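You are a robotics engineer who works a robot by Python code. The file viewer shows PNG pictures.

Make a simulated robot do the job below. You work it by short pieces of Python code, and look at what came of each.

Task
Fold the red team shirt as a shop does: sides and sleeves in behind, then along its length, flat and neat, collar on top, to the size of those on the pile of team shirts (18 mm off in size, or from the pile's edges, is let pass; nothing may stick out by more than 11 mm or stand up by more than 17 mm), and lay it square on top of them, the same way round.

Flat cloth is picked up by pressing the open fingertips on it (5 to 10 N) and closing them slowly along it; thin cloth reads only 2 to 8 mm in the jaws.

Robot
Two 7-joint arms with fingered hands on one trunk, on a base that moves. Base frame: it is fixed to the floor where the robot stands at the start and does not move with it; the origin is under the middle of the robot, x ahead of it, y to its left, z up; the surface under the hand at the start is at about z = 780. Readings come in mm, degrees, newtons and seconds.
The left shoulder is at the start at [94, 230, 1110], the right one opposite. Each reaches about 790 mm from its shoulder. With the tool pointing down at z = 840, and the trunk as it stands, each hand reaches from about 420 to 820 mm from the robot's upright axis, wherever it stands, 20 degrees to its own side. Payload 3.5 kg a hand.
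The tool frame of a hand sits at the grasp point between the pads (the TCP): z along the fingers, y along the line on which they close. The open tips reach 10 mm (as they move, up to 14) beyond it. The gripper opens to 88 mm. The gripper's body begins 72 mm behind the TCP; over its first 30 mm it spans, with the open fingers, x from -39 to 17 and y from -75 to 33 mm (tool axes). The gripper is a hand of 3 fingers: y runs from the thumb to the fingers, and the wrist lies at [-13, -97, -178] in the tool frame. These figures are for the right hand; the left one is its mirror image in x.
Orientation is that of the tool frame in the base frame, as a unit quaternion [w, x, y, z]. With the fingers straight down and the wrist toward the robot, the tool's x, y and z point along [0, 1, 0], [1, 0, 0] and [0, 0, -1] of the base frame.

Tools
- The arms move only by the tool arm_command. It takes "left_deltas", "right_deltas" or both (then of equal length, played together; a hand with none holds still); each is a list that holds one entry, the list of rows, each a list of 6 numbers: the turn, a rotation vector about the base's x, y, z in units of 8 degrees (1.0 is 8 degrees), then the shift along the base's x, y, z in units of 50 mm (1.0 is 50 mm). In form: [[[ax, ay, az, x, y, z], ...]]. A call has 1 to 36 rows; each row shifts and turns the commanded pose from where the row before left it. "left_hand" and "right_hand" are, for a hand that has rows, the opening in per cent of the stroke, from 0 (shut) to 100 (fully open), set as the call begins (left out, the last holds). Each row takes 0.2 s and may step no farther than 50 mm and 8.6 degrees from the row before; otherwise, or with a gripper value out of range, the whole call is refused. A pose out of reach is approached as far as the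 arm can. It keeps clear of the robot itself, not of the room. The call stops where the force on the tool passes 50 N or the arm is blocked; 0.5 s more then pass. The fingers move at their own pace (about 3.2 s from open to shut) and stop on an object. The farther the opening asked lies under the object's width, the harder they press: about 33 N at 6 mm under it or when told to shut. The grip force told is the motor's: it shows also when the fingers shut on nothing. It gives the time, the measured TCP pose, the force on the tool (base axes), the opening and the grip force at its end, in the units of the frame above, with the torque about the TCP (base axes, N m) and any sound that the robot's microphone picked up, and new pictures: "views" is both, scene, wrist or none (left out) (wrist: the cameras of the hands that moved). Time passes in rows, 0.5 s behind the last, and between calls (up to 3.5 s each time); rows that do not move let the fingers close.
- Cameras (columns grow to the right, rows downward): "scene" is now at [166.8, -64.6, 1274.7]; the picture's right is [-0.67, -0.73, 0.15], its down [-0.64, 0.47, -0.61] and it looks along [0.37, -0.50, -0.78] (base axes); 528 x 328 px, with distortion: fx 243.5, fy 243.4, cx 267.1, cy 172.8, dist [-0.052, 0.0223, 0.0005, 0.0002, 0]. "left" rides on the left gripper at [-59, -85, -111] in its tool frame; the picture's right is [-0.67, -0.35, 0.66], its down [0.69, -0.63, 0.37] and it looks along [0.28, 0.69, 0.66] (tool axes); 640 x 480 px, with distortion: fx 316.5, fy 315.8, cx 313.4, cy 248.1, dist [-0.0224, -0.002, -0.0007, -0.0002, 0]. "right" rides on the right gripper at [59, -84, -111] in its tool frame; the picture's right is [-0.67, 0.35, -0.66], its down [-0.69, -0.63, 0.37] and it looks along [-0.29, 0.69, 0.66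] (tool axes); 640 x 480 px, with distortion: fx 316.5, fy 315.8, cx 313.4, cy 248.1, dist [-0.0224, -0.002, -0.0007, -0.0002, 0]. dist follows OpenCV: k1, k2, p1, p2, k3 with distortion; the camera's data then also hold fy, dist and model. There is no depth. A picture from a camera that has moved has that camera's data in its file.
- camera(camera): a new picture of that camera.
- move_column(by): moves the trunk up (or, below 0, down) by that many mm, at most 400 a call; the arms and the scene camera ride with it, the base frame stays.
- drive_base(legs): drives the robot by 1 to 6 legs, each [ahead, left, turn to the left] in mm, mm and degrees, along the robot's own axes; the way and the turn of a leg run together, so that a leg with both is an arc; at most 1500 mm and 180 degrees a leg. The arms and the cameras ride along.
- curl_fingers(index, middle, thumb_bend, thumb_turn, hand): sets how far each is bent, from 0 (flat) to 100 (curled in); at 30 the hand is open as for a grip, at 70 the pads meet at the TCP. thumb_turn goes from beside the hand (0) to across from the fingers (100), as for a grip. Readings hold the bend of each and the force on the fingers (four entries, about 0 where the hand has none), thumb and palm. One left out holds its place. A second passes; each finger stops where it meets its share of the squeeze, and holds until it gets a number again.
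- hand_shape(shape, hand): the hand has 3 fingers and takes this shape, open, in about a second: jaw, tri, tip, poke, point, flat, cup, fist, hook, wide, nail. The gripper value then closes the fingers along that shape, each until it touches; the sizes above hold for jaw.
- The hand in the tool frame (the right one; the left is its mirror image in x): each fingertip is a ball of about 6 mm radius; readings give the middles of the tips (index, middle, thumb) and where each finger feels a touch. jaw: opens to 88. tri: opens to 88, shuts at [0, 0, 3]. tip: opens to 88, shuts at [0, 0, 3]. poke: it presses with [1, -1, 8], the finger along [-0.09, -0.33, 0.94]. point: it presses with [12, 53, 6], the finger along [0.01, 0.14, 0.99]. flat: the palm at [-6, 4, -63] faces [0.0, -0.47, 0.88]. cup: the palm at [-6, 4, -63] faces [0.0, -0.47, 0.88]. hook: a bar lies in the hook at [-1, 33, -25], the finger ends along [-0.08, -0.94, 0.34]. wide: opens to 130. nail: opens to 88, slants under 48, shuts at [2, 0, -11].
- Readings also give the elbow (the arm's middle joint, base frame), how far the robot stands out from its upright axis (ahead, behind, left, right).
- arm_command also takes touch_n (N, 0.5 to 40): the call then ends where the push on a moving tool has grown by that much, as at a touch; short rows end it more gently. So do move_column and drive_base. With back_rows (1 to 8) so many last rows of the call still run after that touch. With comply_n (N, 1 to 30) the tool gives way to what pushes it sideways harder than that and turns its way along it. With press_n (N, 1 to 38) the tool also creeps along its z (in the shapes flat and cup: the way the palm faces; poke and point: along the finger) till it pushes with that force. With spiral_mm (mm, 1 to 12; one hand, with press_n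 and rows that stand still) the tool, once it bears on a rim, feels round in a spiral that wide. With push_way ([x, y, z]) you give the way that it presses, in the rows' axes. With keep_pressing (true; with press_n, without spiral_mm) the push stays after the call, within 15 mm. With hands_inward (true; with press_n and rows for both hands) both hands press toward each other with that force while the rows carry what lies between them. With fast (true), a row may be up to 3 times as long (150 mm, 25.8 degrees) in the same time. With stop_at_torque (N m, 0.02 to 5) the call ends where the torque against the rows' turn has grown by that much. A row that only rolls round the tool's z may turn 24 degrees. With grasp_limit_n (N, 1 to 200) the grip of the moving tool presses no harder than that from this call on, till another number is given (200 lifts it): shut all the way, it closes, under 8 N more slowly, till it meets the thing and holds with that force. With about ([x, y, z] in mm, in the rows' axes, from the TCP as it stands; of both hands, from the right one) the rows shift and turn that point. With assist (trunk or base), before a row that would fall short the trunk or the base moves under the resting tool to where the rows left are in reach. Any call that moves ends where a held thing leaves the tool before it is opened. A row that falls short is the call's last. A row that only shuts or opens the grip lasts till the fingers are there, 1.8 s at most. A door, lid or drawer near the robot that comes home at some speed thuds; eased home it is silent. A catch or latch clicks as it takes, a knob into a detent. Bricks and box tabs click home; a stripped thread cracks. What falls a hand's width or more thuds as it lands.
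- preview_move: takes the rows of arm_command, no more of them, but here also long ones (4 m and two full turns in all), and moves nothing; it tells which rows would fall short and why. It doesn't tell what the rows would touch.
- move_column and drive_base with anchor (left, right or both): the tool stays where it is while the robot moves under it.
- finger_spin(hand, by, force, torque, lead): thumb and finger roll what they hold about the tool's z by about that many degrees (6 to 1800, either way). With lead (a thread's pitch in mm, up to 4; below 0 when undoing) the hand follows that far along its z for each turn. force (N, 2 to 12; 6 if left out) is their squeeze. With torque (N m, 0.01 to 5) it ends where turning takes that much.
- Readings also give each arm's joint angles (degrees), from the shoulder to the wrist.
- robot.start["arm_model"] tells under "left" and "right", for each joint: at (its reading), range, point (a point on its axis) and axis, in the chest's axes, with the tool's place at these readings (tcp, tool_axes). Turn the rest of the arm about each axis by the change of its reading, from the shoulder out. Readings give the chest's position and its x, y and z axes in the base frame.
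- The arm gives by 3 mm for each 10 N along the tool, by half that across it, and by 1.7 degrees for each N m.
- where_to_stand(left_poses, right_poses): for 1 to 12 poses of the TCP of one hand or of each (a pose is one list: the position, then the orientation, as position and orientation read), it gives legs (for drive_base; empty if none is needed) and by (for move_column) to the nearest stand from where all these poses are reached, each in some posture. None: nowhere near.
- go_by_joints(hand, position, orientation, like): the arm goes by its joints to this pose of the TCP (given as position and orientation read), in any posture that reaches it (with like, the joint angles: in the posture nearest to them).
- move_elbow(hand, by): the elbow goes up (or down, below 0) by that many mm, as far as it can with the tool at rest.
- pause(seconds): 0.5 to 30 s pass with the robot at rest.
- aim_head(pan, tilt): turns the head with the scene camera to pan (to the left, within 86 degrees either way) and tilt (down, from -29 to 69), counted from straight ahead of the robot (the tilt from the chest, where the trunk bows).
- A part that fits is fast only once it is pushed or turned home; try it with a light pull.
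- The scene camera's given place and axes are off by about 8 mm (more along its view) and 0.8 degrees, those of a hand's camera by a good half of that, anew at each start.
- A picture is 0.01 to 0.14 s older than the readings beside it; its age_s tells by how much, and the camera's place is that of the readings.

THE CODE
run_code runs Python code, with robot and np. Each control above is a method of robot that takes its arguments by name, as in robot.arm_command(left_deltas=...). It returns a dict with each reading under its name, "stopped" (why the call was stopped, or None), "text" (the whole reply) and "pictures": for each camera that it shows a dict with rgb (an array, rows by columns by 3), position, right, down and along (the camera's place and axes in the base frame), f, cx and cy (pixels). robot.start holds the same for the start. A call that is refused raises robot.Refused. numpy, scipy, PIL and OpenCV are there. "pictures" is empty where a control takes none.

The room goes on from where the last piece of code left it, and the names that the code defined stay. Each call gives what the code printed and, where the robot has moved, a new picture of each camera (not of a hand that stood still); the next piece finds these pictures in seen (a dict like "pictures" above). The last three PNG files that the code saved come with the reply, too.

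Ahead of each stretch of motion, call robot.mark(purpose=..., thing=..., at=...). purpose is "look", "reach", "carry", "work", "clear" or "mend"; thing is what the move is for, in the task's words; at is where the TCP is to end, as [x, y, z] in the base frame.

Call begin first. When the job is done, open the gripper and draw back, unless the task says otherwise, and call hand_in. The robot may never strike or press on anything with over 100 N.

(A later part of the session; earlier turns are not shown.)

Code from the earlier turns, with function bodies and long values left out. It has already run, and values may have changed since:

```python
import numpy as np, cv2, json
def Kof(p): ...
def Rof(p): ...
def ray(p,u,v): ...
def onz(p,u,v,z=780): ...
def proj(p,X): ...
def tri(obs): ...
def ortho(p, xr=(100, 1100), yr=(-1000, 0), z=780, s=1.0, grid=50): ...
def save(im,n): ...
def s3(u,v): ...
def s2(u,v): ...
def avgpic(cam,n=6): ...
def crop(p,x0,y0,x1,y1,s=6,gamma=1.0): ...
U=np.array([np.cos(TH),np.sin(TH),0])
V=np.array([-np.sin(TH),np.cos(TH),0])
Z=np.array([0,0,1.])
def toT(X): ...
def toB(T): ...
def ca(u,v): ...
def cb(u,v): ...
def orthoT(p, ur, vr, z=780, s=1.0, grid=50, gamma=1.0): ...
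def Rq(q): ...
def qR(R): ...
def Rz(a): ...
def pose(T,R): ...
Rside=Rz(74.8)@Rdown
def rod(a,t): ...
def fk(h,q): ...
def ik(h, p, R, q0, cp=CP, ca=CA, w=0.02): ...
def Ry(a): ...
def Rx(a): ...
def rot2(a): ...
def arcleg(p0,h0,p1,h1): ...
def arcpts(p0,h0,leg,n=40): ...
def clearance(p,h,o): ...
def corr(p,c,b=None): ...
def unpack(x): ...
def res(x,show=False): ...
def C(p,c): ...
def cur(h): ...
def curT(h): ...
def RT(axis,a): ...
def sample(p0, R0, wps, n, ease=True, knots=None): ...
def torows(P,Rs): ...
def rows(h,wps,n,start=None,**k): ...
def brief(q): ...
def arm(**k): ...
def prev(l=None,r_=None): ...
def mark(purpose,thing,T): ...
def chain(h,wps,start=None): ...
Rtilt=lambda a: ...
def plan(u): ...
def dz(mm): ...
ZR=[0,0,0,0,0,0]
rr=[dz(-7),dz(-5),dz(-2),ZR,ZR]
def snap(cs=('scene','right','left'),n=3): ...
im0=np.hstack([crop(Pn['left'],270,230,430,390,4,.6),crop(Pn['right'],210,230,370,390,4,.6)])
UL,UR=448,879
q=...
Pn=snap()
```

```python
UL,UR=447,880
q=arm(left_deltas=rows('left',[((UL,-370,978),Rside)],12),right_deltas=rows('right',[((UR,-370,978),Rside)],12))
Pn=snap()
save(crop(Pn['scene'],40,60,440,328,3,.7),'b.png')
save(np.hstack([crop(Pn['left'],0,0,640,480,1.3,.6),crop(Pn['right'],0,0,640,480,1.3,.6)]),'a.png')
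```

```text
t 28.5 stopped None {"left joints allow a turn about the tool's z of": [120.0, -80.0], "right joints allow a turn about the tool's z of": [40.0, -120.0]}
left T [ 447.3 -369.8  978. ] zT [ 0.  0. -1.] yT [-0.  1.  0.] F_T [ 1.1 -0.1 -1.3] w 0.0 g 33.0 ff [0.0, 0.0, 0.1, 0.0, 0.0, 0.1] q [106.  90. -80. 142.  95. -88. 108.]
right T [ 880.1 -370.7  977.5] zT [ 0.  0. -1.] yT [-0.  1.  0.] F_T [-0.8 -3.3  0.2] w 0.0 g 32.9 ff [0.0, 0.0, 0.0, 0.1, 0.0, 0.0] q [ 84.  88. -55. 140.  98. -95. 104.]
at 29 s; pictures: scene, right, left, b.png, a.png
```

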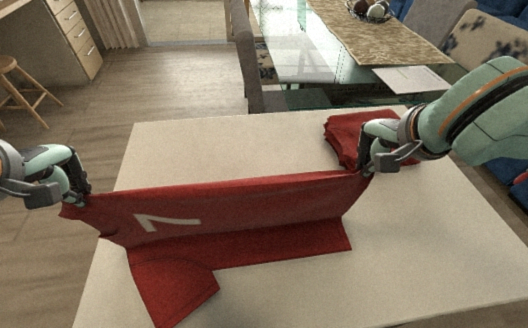

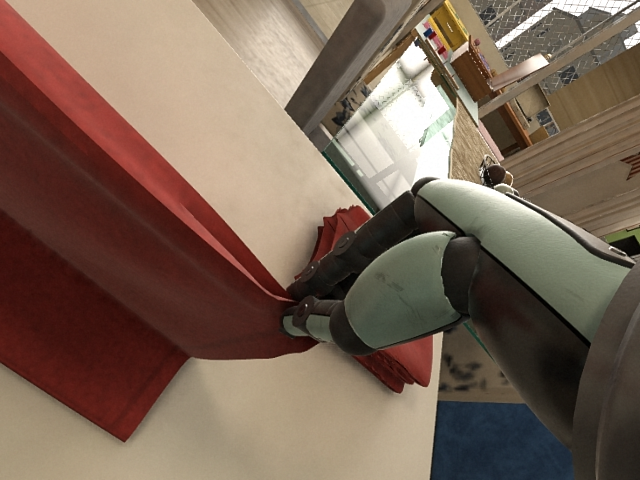

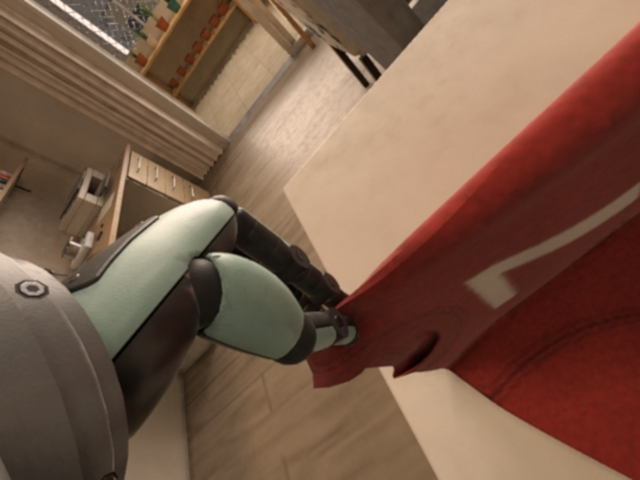

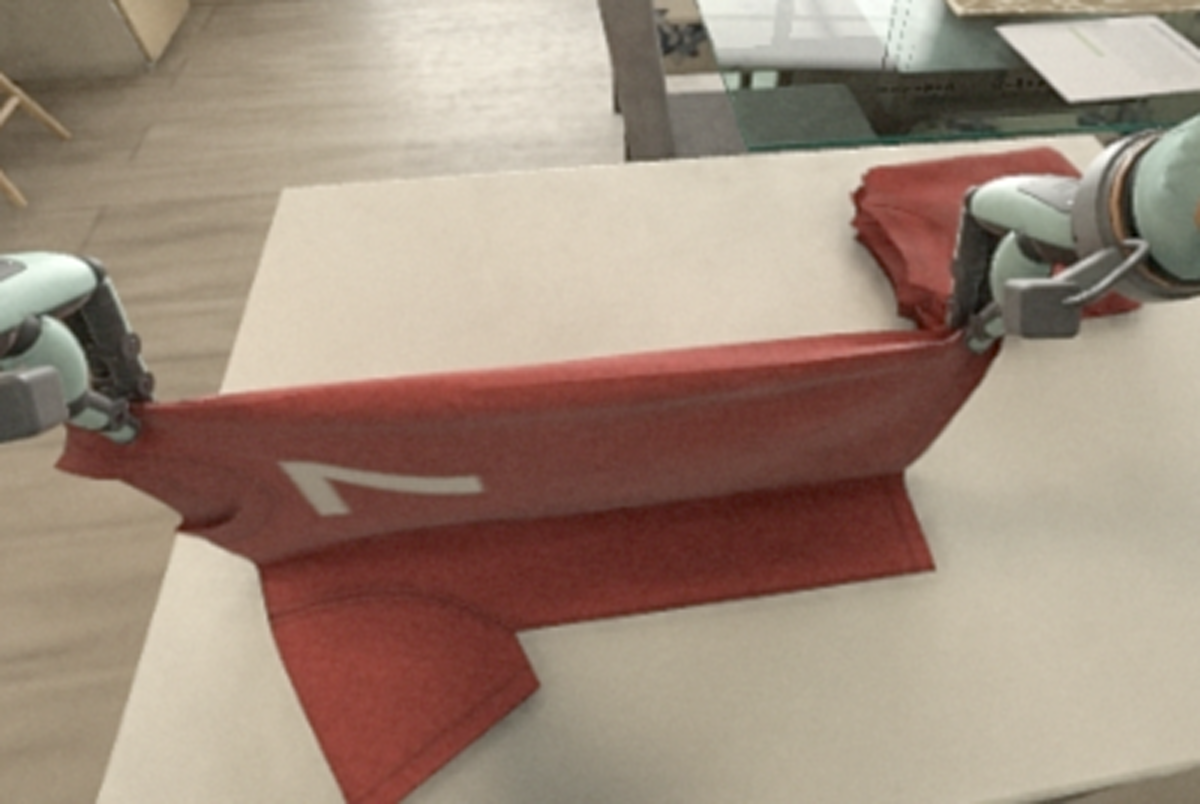

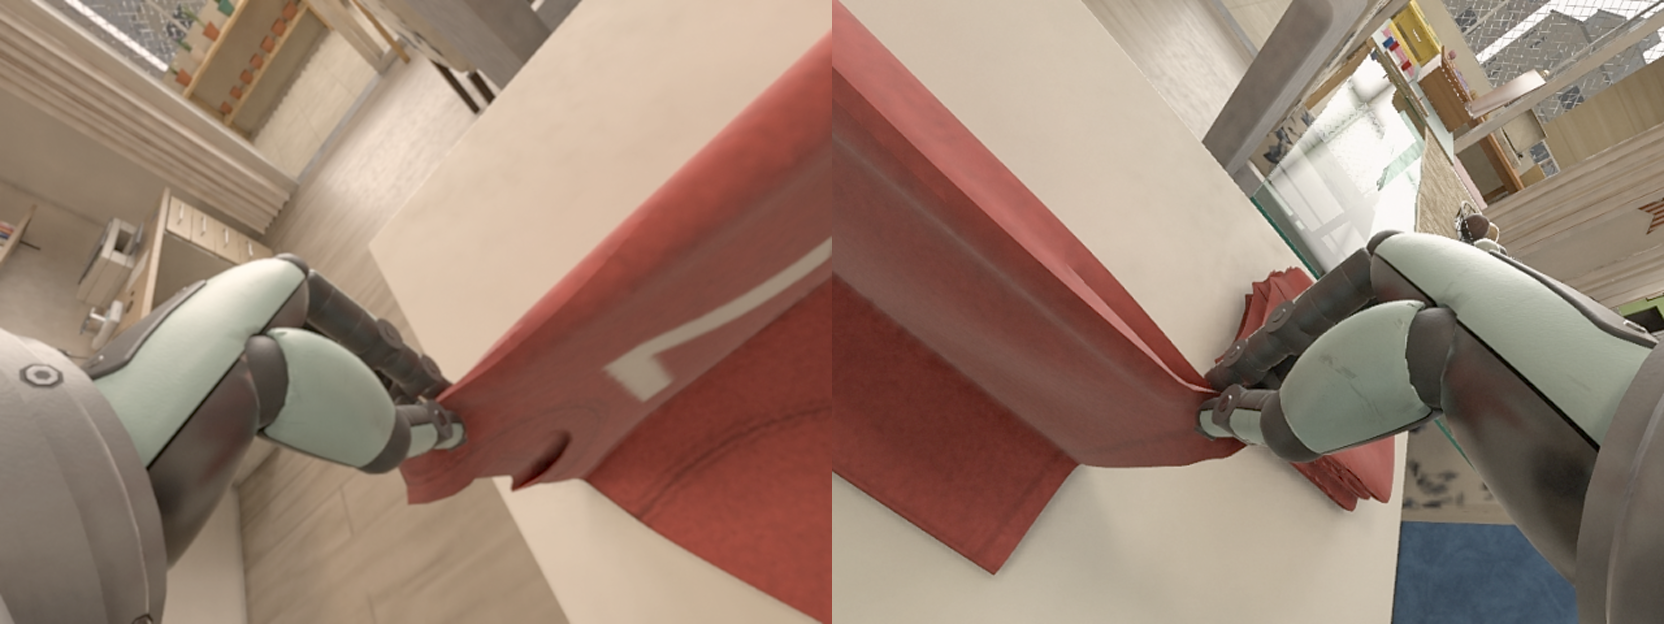

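```python
mark("work","red team shirt",(447,-150,799))
def lay1(u): return [((u,-355,950),Rtilt(2)),((u,-265,868),Rtilt(12)),((u,-200,820),Rtilt(24)),((u,-150,799),Rtilt(30))]
l_,r_=rows('left',lay1(UL),20),rows('right',lay1(UR),20)
prev(l_,r_)
q=arm(left_deltas=l_,right_deltas=r_)
Pn=snap()
save(orthoT(Pn['scene'],(330,1000),(-600,50),z=783,s=1.6,gamma=.7),'b.png')
save(np.hstack([crop(Pn['left'],0,0,640,480,1.3,.6),crop(Pn['right'],0,0,640,480,1.3,.6)]),'a.png')
```

```text
every row is in reach
left fingertips at the last pose, as now bent (base frame): [[396.0, -264.0, 796.0], [382.0, -260.0, 795.0], [389.0, -273.0, 802.0]]
right fingertips at the last pose, as now bent (base frame): [[805.0, -374.0, 795.0], [818.0, -379.0, 795.0], [807.0, -386.0, 802.0]]
t 34.0 stopped None {"left joints allow a turn about the tool's z of": [30.0, -40.0], "right joints allow a turn about the tool's z of": [30.0, -20.0]}
left T [ 446.9 -149.8  799. ] zT [-0.   -0.5  -0.87] yT [ 0.01  0.87 -0.5 ] F_T [ 2.2 -1.5 -1.2] w 0.0 g 32.9 ff [0.0, 0.0, 0.0, 0.0, 0.1, 0.0] q [ 90.  38. -81.  42. 117. -85.  48.]
right T [ 879.7 -150.1  798.6] zT [ 0.   -0.5  -0.87] yT [ 0.01  0.87 -0.5 ] F_T [-0.4 -0.7  1.4] w 0.0 g 33.3 ff [0.1, 0.0, 0.1, 0.0, 0.1, 0.0] q [ 85.  33. -63.  37. 103. -93.  47.]
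at 34 s; pictures: scene, right, left, b.png, a.png
```

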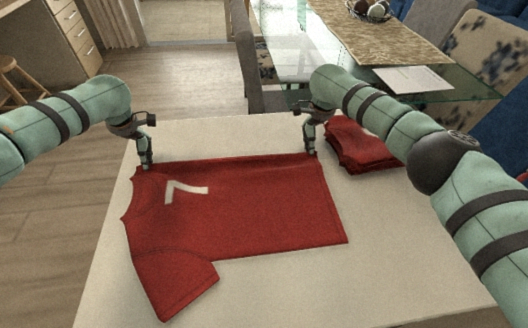

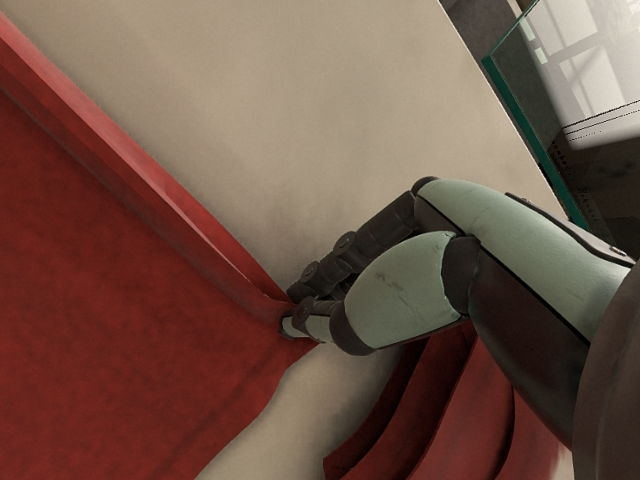

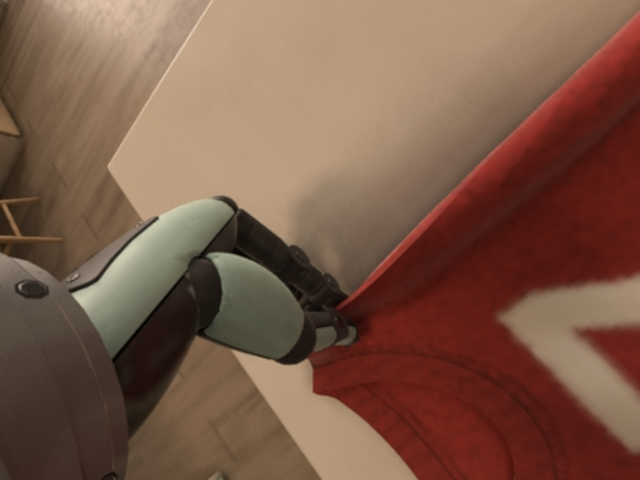

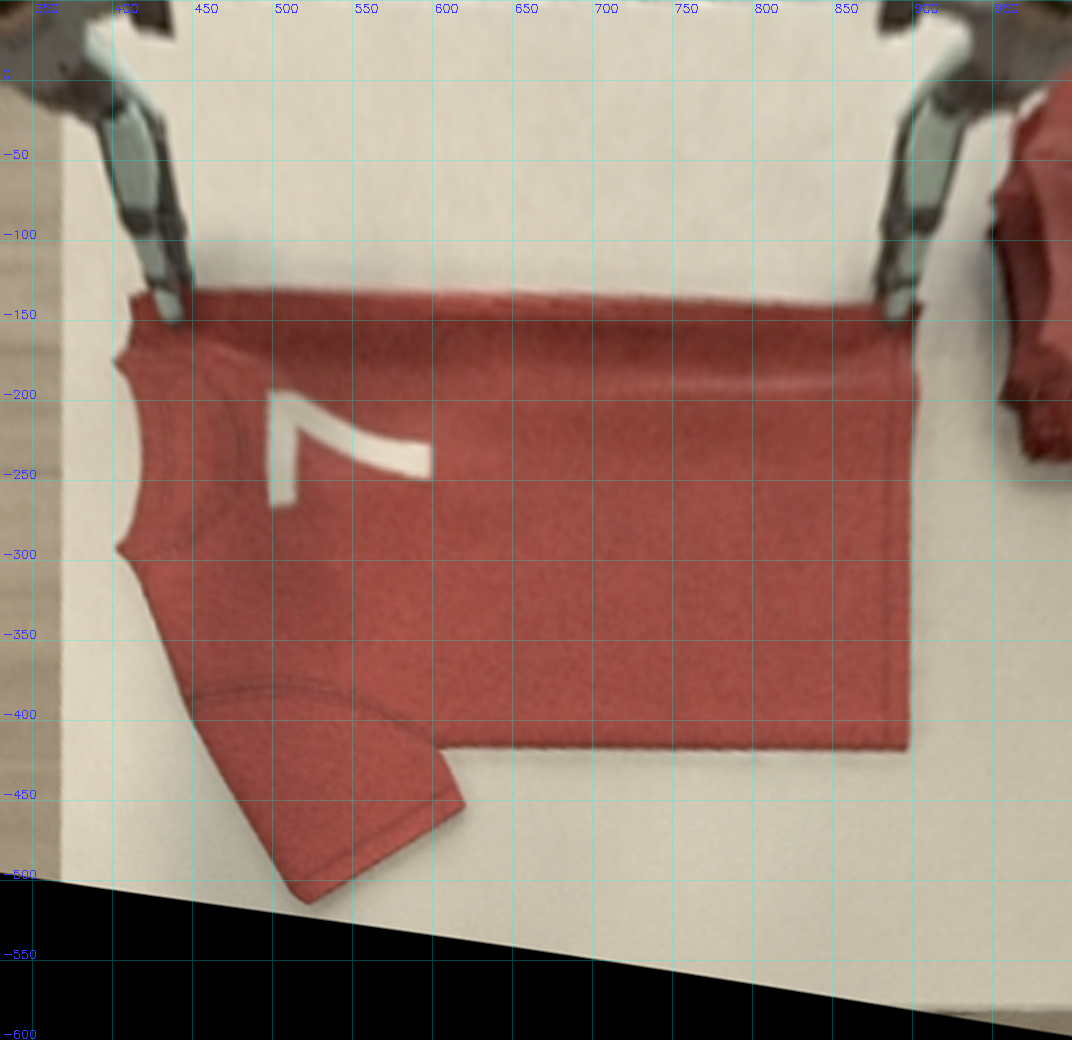

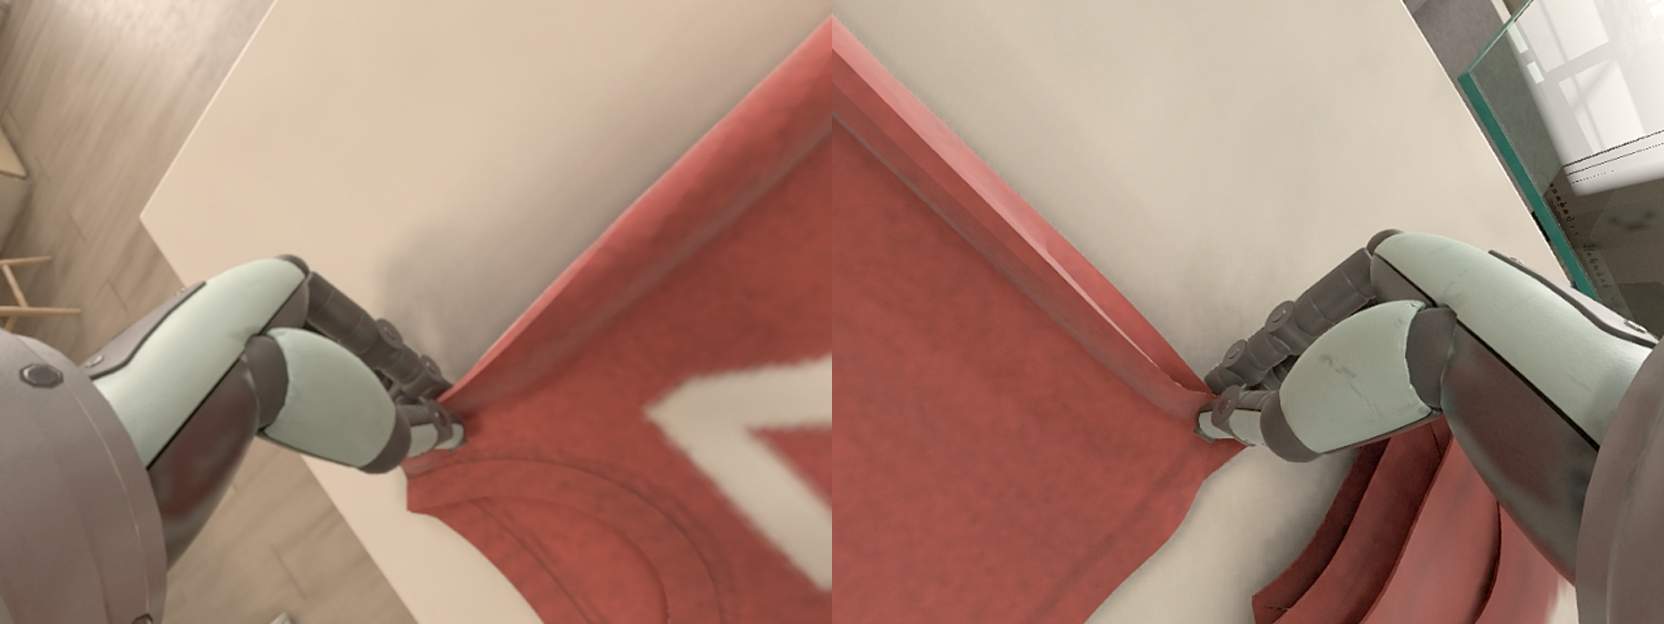

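```python
mark("clear","red team shirt",(447,-140,840))
def off1(u): return [((u,-141,820),Rtilt(28)),((u,-142,850),Rtilt(20))]
l_=[ZR]*4+rows('left',off1(UL),5);r_=[ZR]*4+rows('right',off1(UR),5)
q=arm(left_deltas=l_,right_deltas=r_,left_hand=24,right_hand=24)
Pn=snap()
save(orthoT(Pn['scene'],(330,1000),(-600,50),z=783,s=1.6,gamma=.7),'b.png')
save(np.hstack([crop(Pn['left'],0,0,640,480,1.3,.6),crop(Pn['right'],0,0,640,480,1.3,.6)]),'a.png')
```

```text
t 37.5 stopped None {"left joints allow a turn about the tool's z of": [50.0, -60.0], "right joints allow a turn about the tool's z of": [60.0, -40.0]}
left T [ 446.7 -143.5  850.1] zT [-0.   -0.35 -0.94] yT [-0.    0.94 -0.35] F_T [ 1.5  0.1 -0.8] w 21.6 g 0.0 ff [0.0, 0.0, 0.0, 0.0, 0.0, 0.1] q [ 93.  49. -82.  62. 108. -79.  58.]
right T [ 880.3 -142.8  850.8] zT [ 0.   -0.34 -0.94] yT [-0.01  0.94 -0.34] F_T [-1.1 -0.7  1.4] w 23.8 g 0.0 ff [0.0, 0.0, 0.0, 0.0, 0.0, 0.1] q [ 85.  44. -62.  58.  99. -90.  56.]
at 38 s; pictures: scene, right, left, b.png, a.png
```

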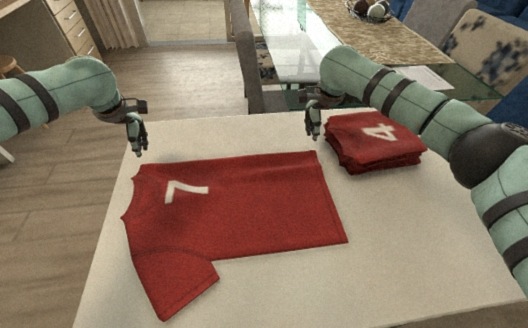

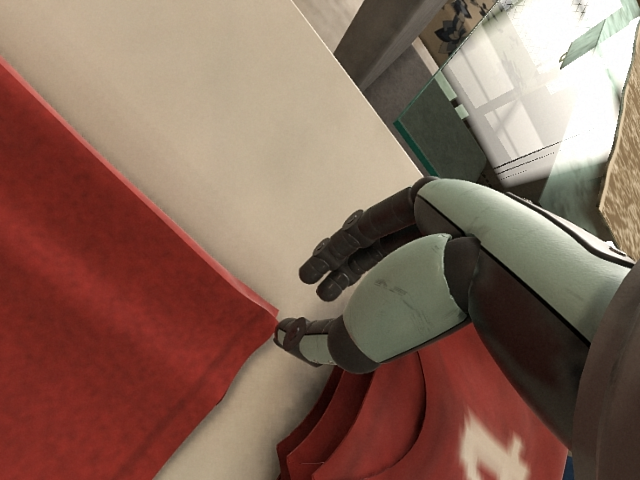

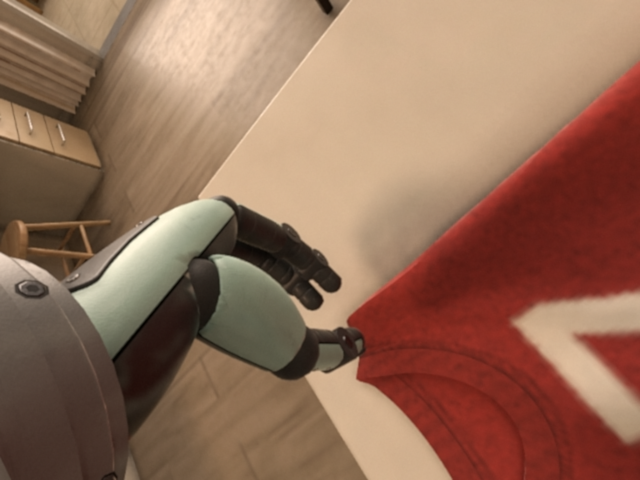

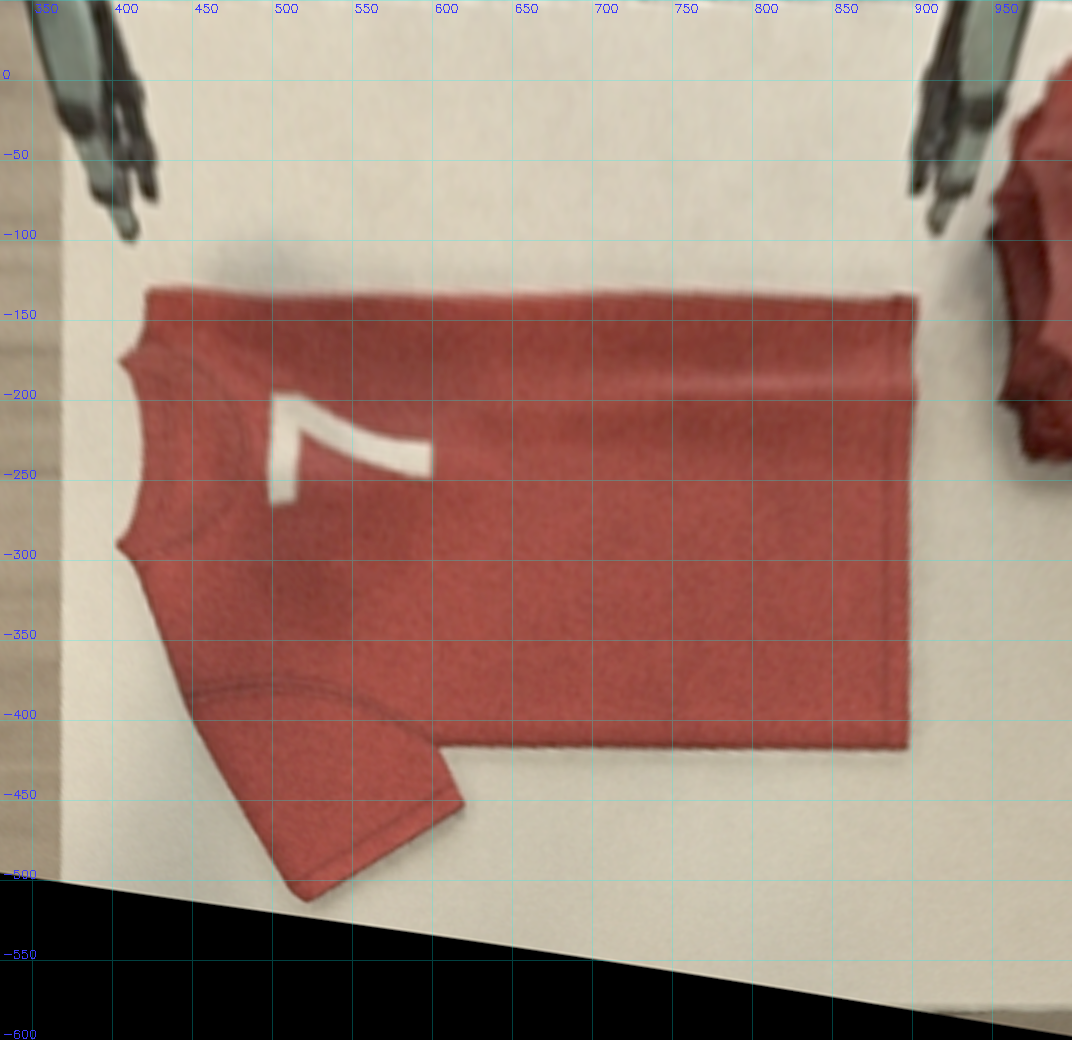

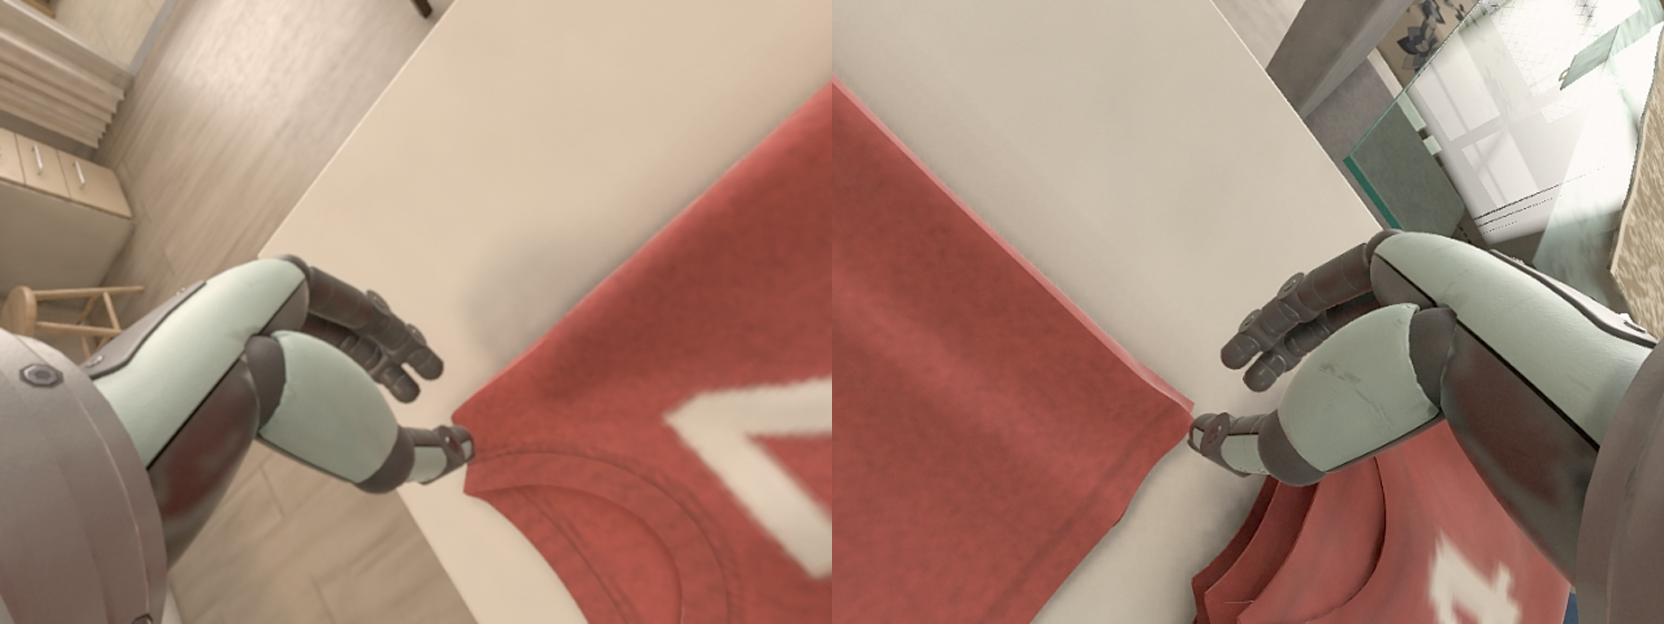

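```python
Pn=snap(n=8);P1=Pn
def enh(im,lo=2,hi=98,mask=True):
    g=im[...,0].astype(float);m=(im[...,0].astype(int)-im[...,1]>25)
    g=cv2.GaussianBlur(g,(0,0),1.5);a,b=np.percentile(g[m],[lo,hi])
    o=np.clip((g-a)/(b-a),0,1)*230+15;o=np.repeat(o[...,None],3,2)
    o[~m]=im[~m]*np.array([.6,.8,1]);return o.astype(np.uint8)
save(orthoT(Pn['right'],(760,960),(-280,-100),z=783,s=5,grid=20,gamma=.6),'a.png')
save(enh(orthoT(Pn['scene'],(380,940),(-530,-100),z=783,s=2.2,grid=0)),'b.png')
save(crop(Pn['right'],130,270,310,480,6,.55),'c.png')
print(toT(Pn['right']['position']),toT(Pn['left']['position']))
```

```text
[ 823.5764928  -189.28924947  982.8509139 ] [ 507.61383403 -186.34448105  993.8865775 ]
at 38 s; pictures: a.png, b.png, c.png
```

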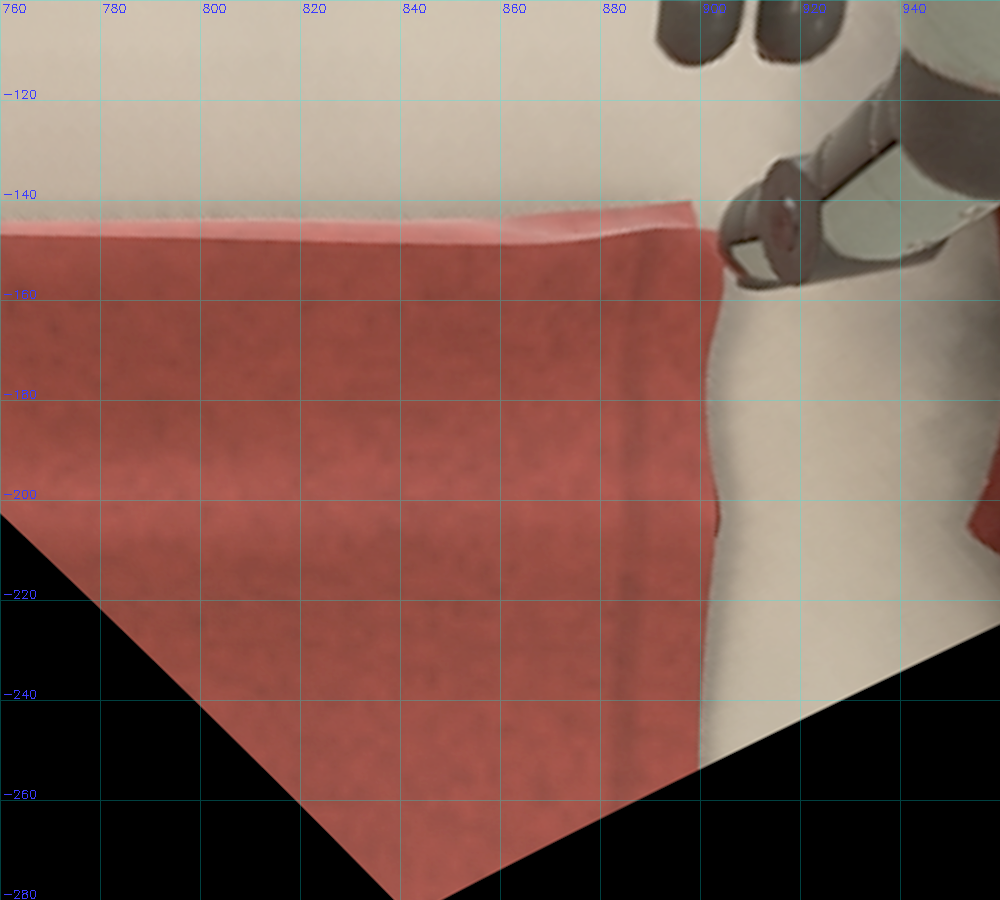

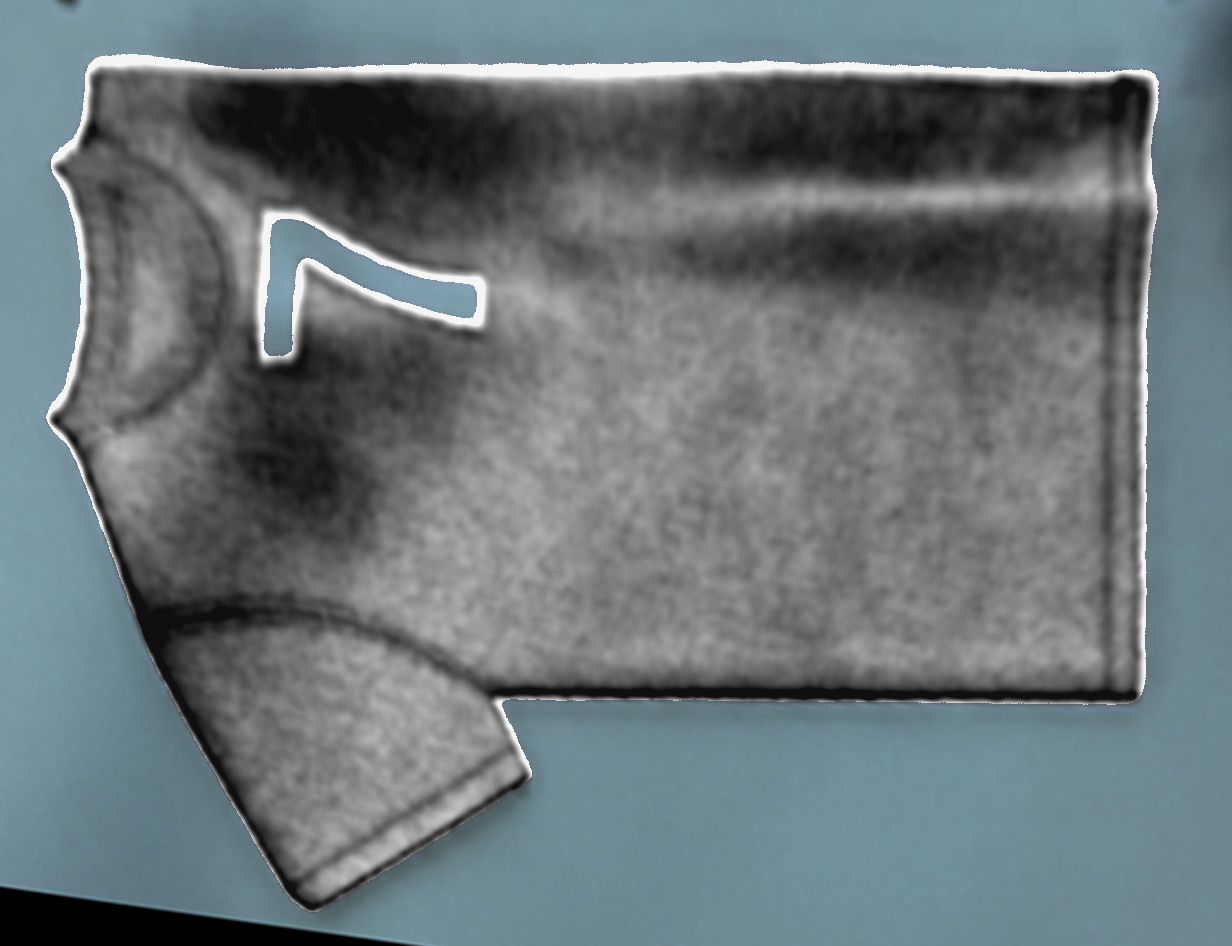

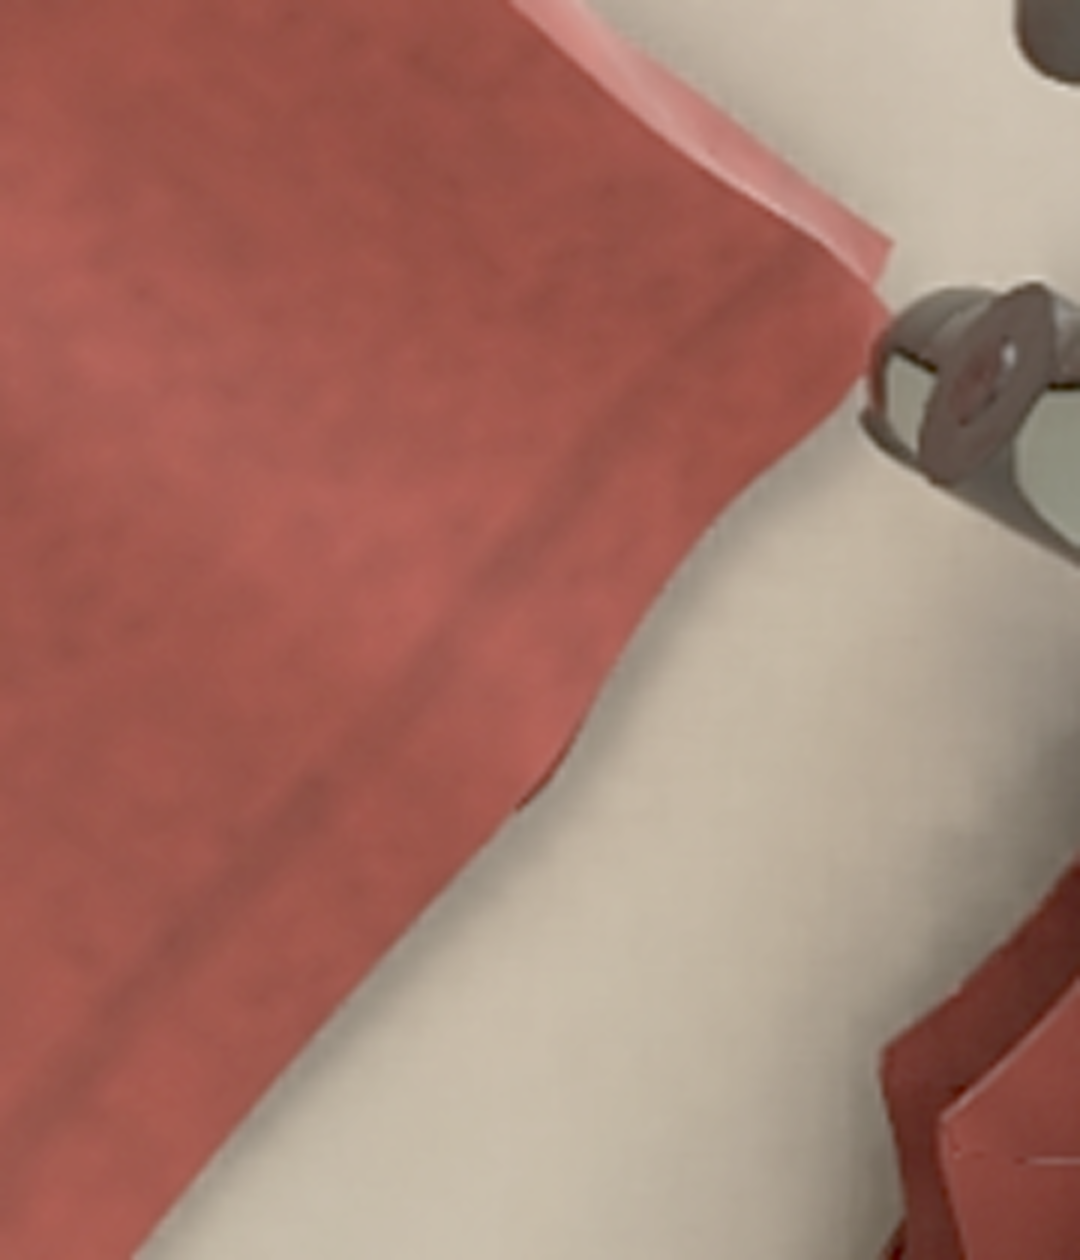

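```python
mark("reach","red team shirt",(447,-337,804))
def go2(u): return [((u,-250,850),Rtilt(9)),((u,-330,822),Rtilt(1)),((u,-337,804),Rside)]
q=arm(left_deltas=rows('left',go2(447),9),right_deltas=rows('right',go2(877),9),left_hand=52,right_hand=52)
Pn=snap(n=5)
a=orthoT(Pn['left'],(380,660),(-450,-100),z=783,s=2.4,grid=20,gamma=.7);b_=orthoT(Pn['right'],(660,940),(-450,-100),z=783,s=2.4,grid=20,gamma=.7)
save(np.hstack([a,b_]),'a.png')
print(toT(Pn['right']['position']),toT(Pn['left']['position']))
```

```text
t 40.4 stopped None {"left joints allow a turn about the tool's z of": [40.0, -40.0], "right joints allow a turn about the tool's z of": [40.0, -300.0]}
left T [ 447.  -335.8  804.1] zT [ 0.01  0.   -1.  ] yT [-0.  1.  0.] F_T [ 0.4 -0.5  0.4] w 43.7 g 0.1 ff [0.0, 0.0, 0.0, 0.0, 0.1, 0.1] q [ 82.  76. -91. 131.  55. -76. 116.]
right T [ 876.7 -336.   803.8] zT [-0.   -0.01 -1.  ] yT [-0.    1.   -0.01] F_T [-1.1 -2.7  1.3] w 44.8 g 0.1 ff [0.0, 0.0, 0.0, 0.0, 0.1, 0.1] q [ 63.  73. -66. 129.  60. -82. 104.]
[ 819.63917009 -423.66363288  912.86597178] [ 506.91126822 -425.80399107  924.22652424]
at 40 s; pictures: scene, right, left, a.png
```

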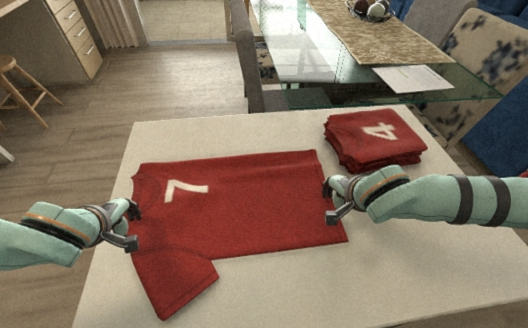

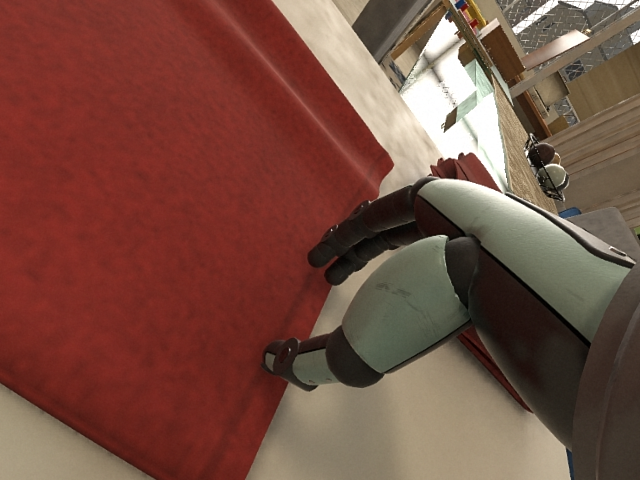

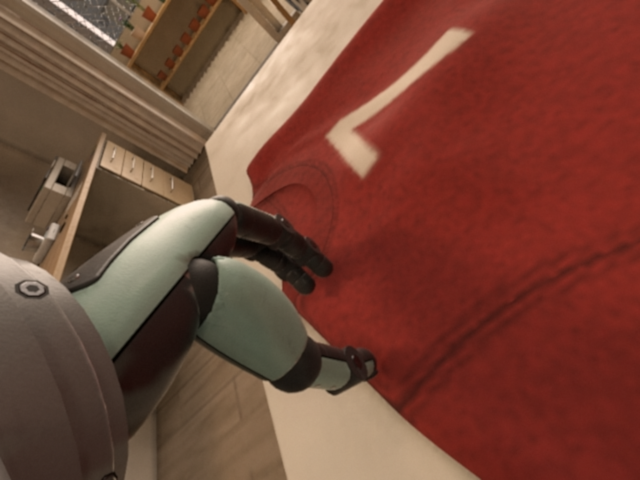

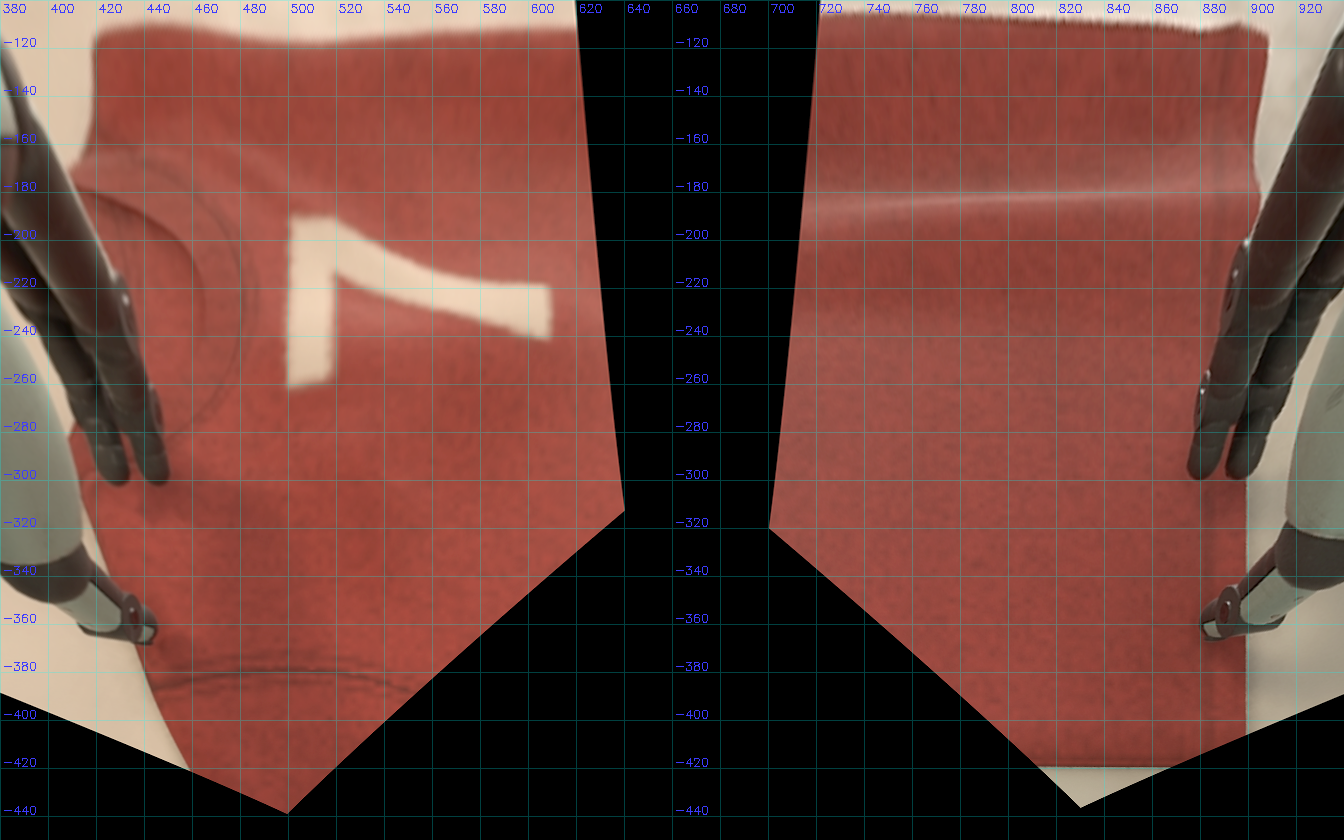

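```python
def sh(du=0,dv=0,dz_=0): return [0,0,0]+[float(x) for x in (du*U+dv*V+dz_*Z)/50]
mark("reach","red team shirt",(447,-337,791))
q=arm(left_deltas=[sh(1,0,-7),sh(0,0,-4),sh(0,0,-1.5)]+[ZR]*4,right_deltas=[sh(0,-1.5,-7),sh(0,0,-4),sh(0,0,-1.5)]+[ZR]*4,press_n=7.5)
if min(q['left_contact_force'][2],q['right_contact_force'][2])<5.5:
    q=arm(left_deltas=[ZR]*4,right_deltas=[ZR]*4,press_n=7.5)
if min(q['left_contact_force'][2],q['right_contact_force'][2])>5:
    rr=[sh(dv=2.8)]*10+[ZR]*3
    q=arm(left_deltas=rr,right_deltas=rr,press_n=7.5,left_hand=0,right_hand=0)
    print(q['left_fingertips'],q['right_fingertips'])
Pn=snap()
save(orthoT(Pn['scene'],(330,1000),(-600,50),z=783,s=1.6,gamma=.7),'b.png')
save(np.hstack([crop(Pn['left'],0,0,640,480,1.3,.6),crop(Pn['right'],0,0,640,480,1.3,.6)]),'a.png')
```

```text
t 42.3 stopped None {'left_mean force': [-0.48, -0.84, 8.47], 'right_mean force': [-0.2, -1.37, 3.43], "left joints allow a turn about the tool's z of": [40.0, -40.0], "right joints allow a turn about the tool's z of": [40.0, -50.0]}
left T [ 448.9 -335.5  791.4] zT [ 0.01  0.   -1.  ] yT [-0.  1.  0.] F_T [ 0.3 -0.7  6. ] w 45.4 g 0.0 ff [0.1, 0.0, 0.0, 0.1, 0.0, 0.0] q [ 80.  75. -91. 130.  53. -76. 117.]
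right T [ 877.2 -337.9  790.6] zT [-0. -0. -1.] yT [-0.  1. -0.] F_T [ 0.2 -1.   4.9] w 44.8 g 0.0 ff [0.0, 0.1, 0.0, 0.0, 0.0, 0.0] q [ 61.  72. -67. 128.  57. -82. 104.]
t 43.6 stopped None {'left_mean force': [0.41, -0.11, 7.01], 'right_mean force': [0.03, -1.82, 7.45], "left joints allow a turn about the tool's z of": [40.0, -40.0], "right joints allow a turn about the tool's z of": [40.0, -50.0]}
left T [ 449.  -335.8  791.5] zT [ 0.01  0.   -1.  ] yT [-0.  1.  0.] F_T [0.2 0.4 7.7] w 46.8 g 0.0 ff [0.1, 0.0, 0.1, 0.1, 0.1, 0.0] q [ 81.  75. -91. 130.  53. -76. 117.]
right T [ 877.5 -337.5  790.7] zT [-0. -0. -1.] yT [-0.  1. -0.] F_T [ 0.6 -2.   5.8] w 44.8 g 0.0 ff [0.1, 0.0, 0.0, 0.0, 0.1, 0.0] q [ 61.  72. -67. 128.  57. -82. 104.]
t 46.7 stopped None {'left_mean force': [-0.59, -2.72, 6.92], 'right_mean force': [-1.83, -3.14, 6.78], "left joints allow a turn about the tool's z of": [40.0, -50.0], "right joints allow a turn about the tool's z of": [50.0, -300.0]}
left T [ 448.7 -308.1  792. ] zT [ 0.  0. -1.] yT [-0.  1.  0.] F_T [-0.4 -2.6  6.9] w 0.0 g 33.1 ff [0.0, 0.1, 0.0, 0.0, 0.1, 0.0] q [ 82.  73. -90. 124.  55. -73. 112.]
right T [ 876.1 -310.3  790.9] zT [-0. -0. -1.] yT [-0.  1. -0.] F_T [-0.9 -3.8  6.3] w 0.0 g 32.9 ff [0.0, 0.1, 0.1, 0.0, 0.1, 0.0] q [ 63.  70. -66. 122.  59. -79. 100.]
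[[-4.9, 1.1, 3.5], [8.7, 2.1, 4.1], [-0.2, -10.8, 2.6]] [[5.2, 1.2, 3.0], [-10.1, 2.1, 2.4], [0.0, -10.9, 3.1]]
at 47 s; pictures: scene, right, left, b.png, a.png
```

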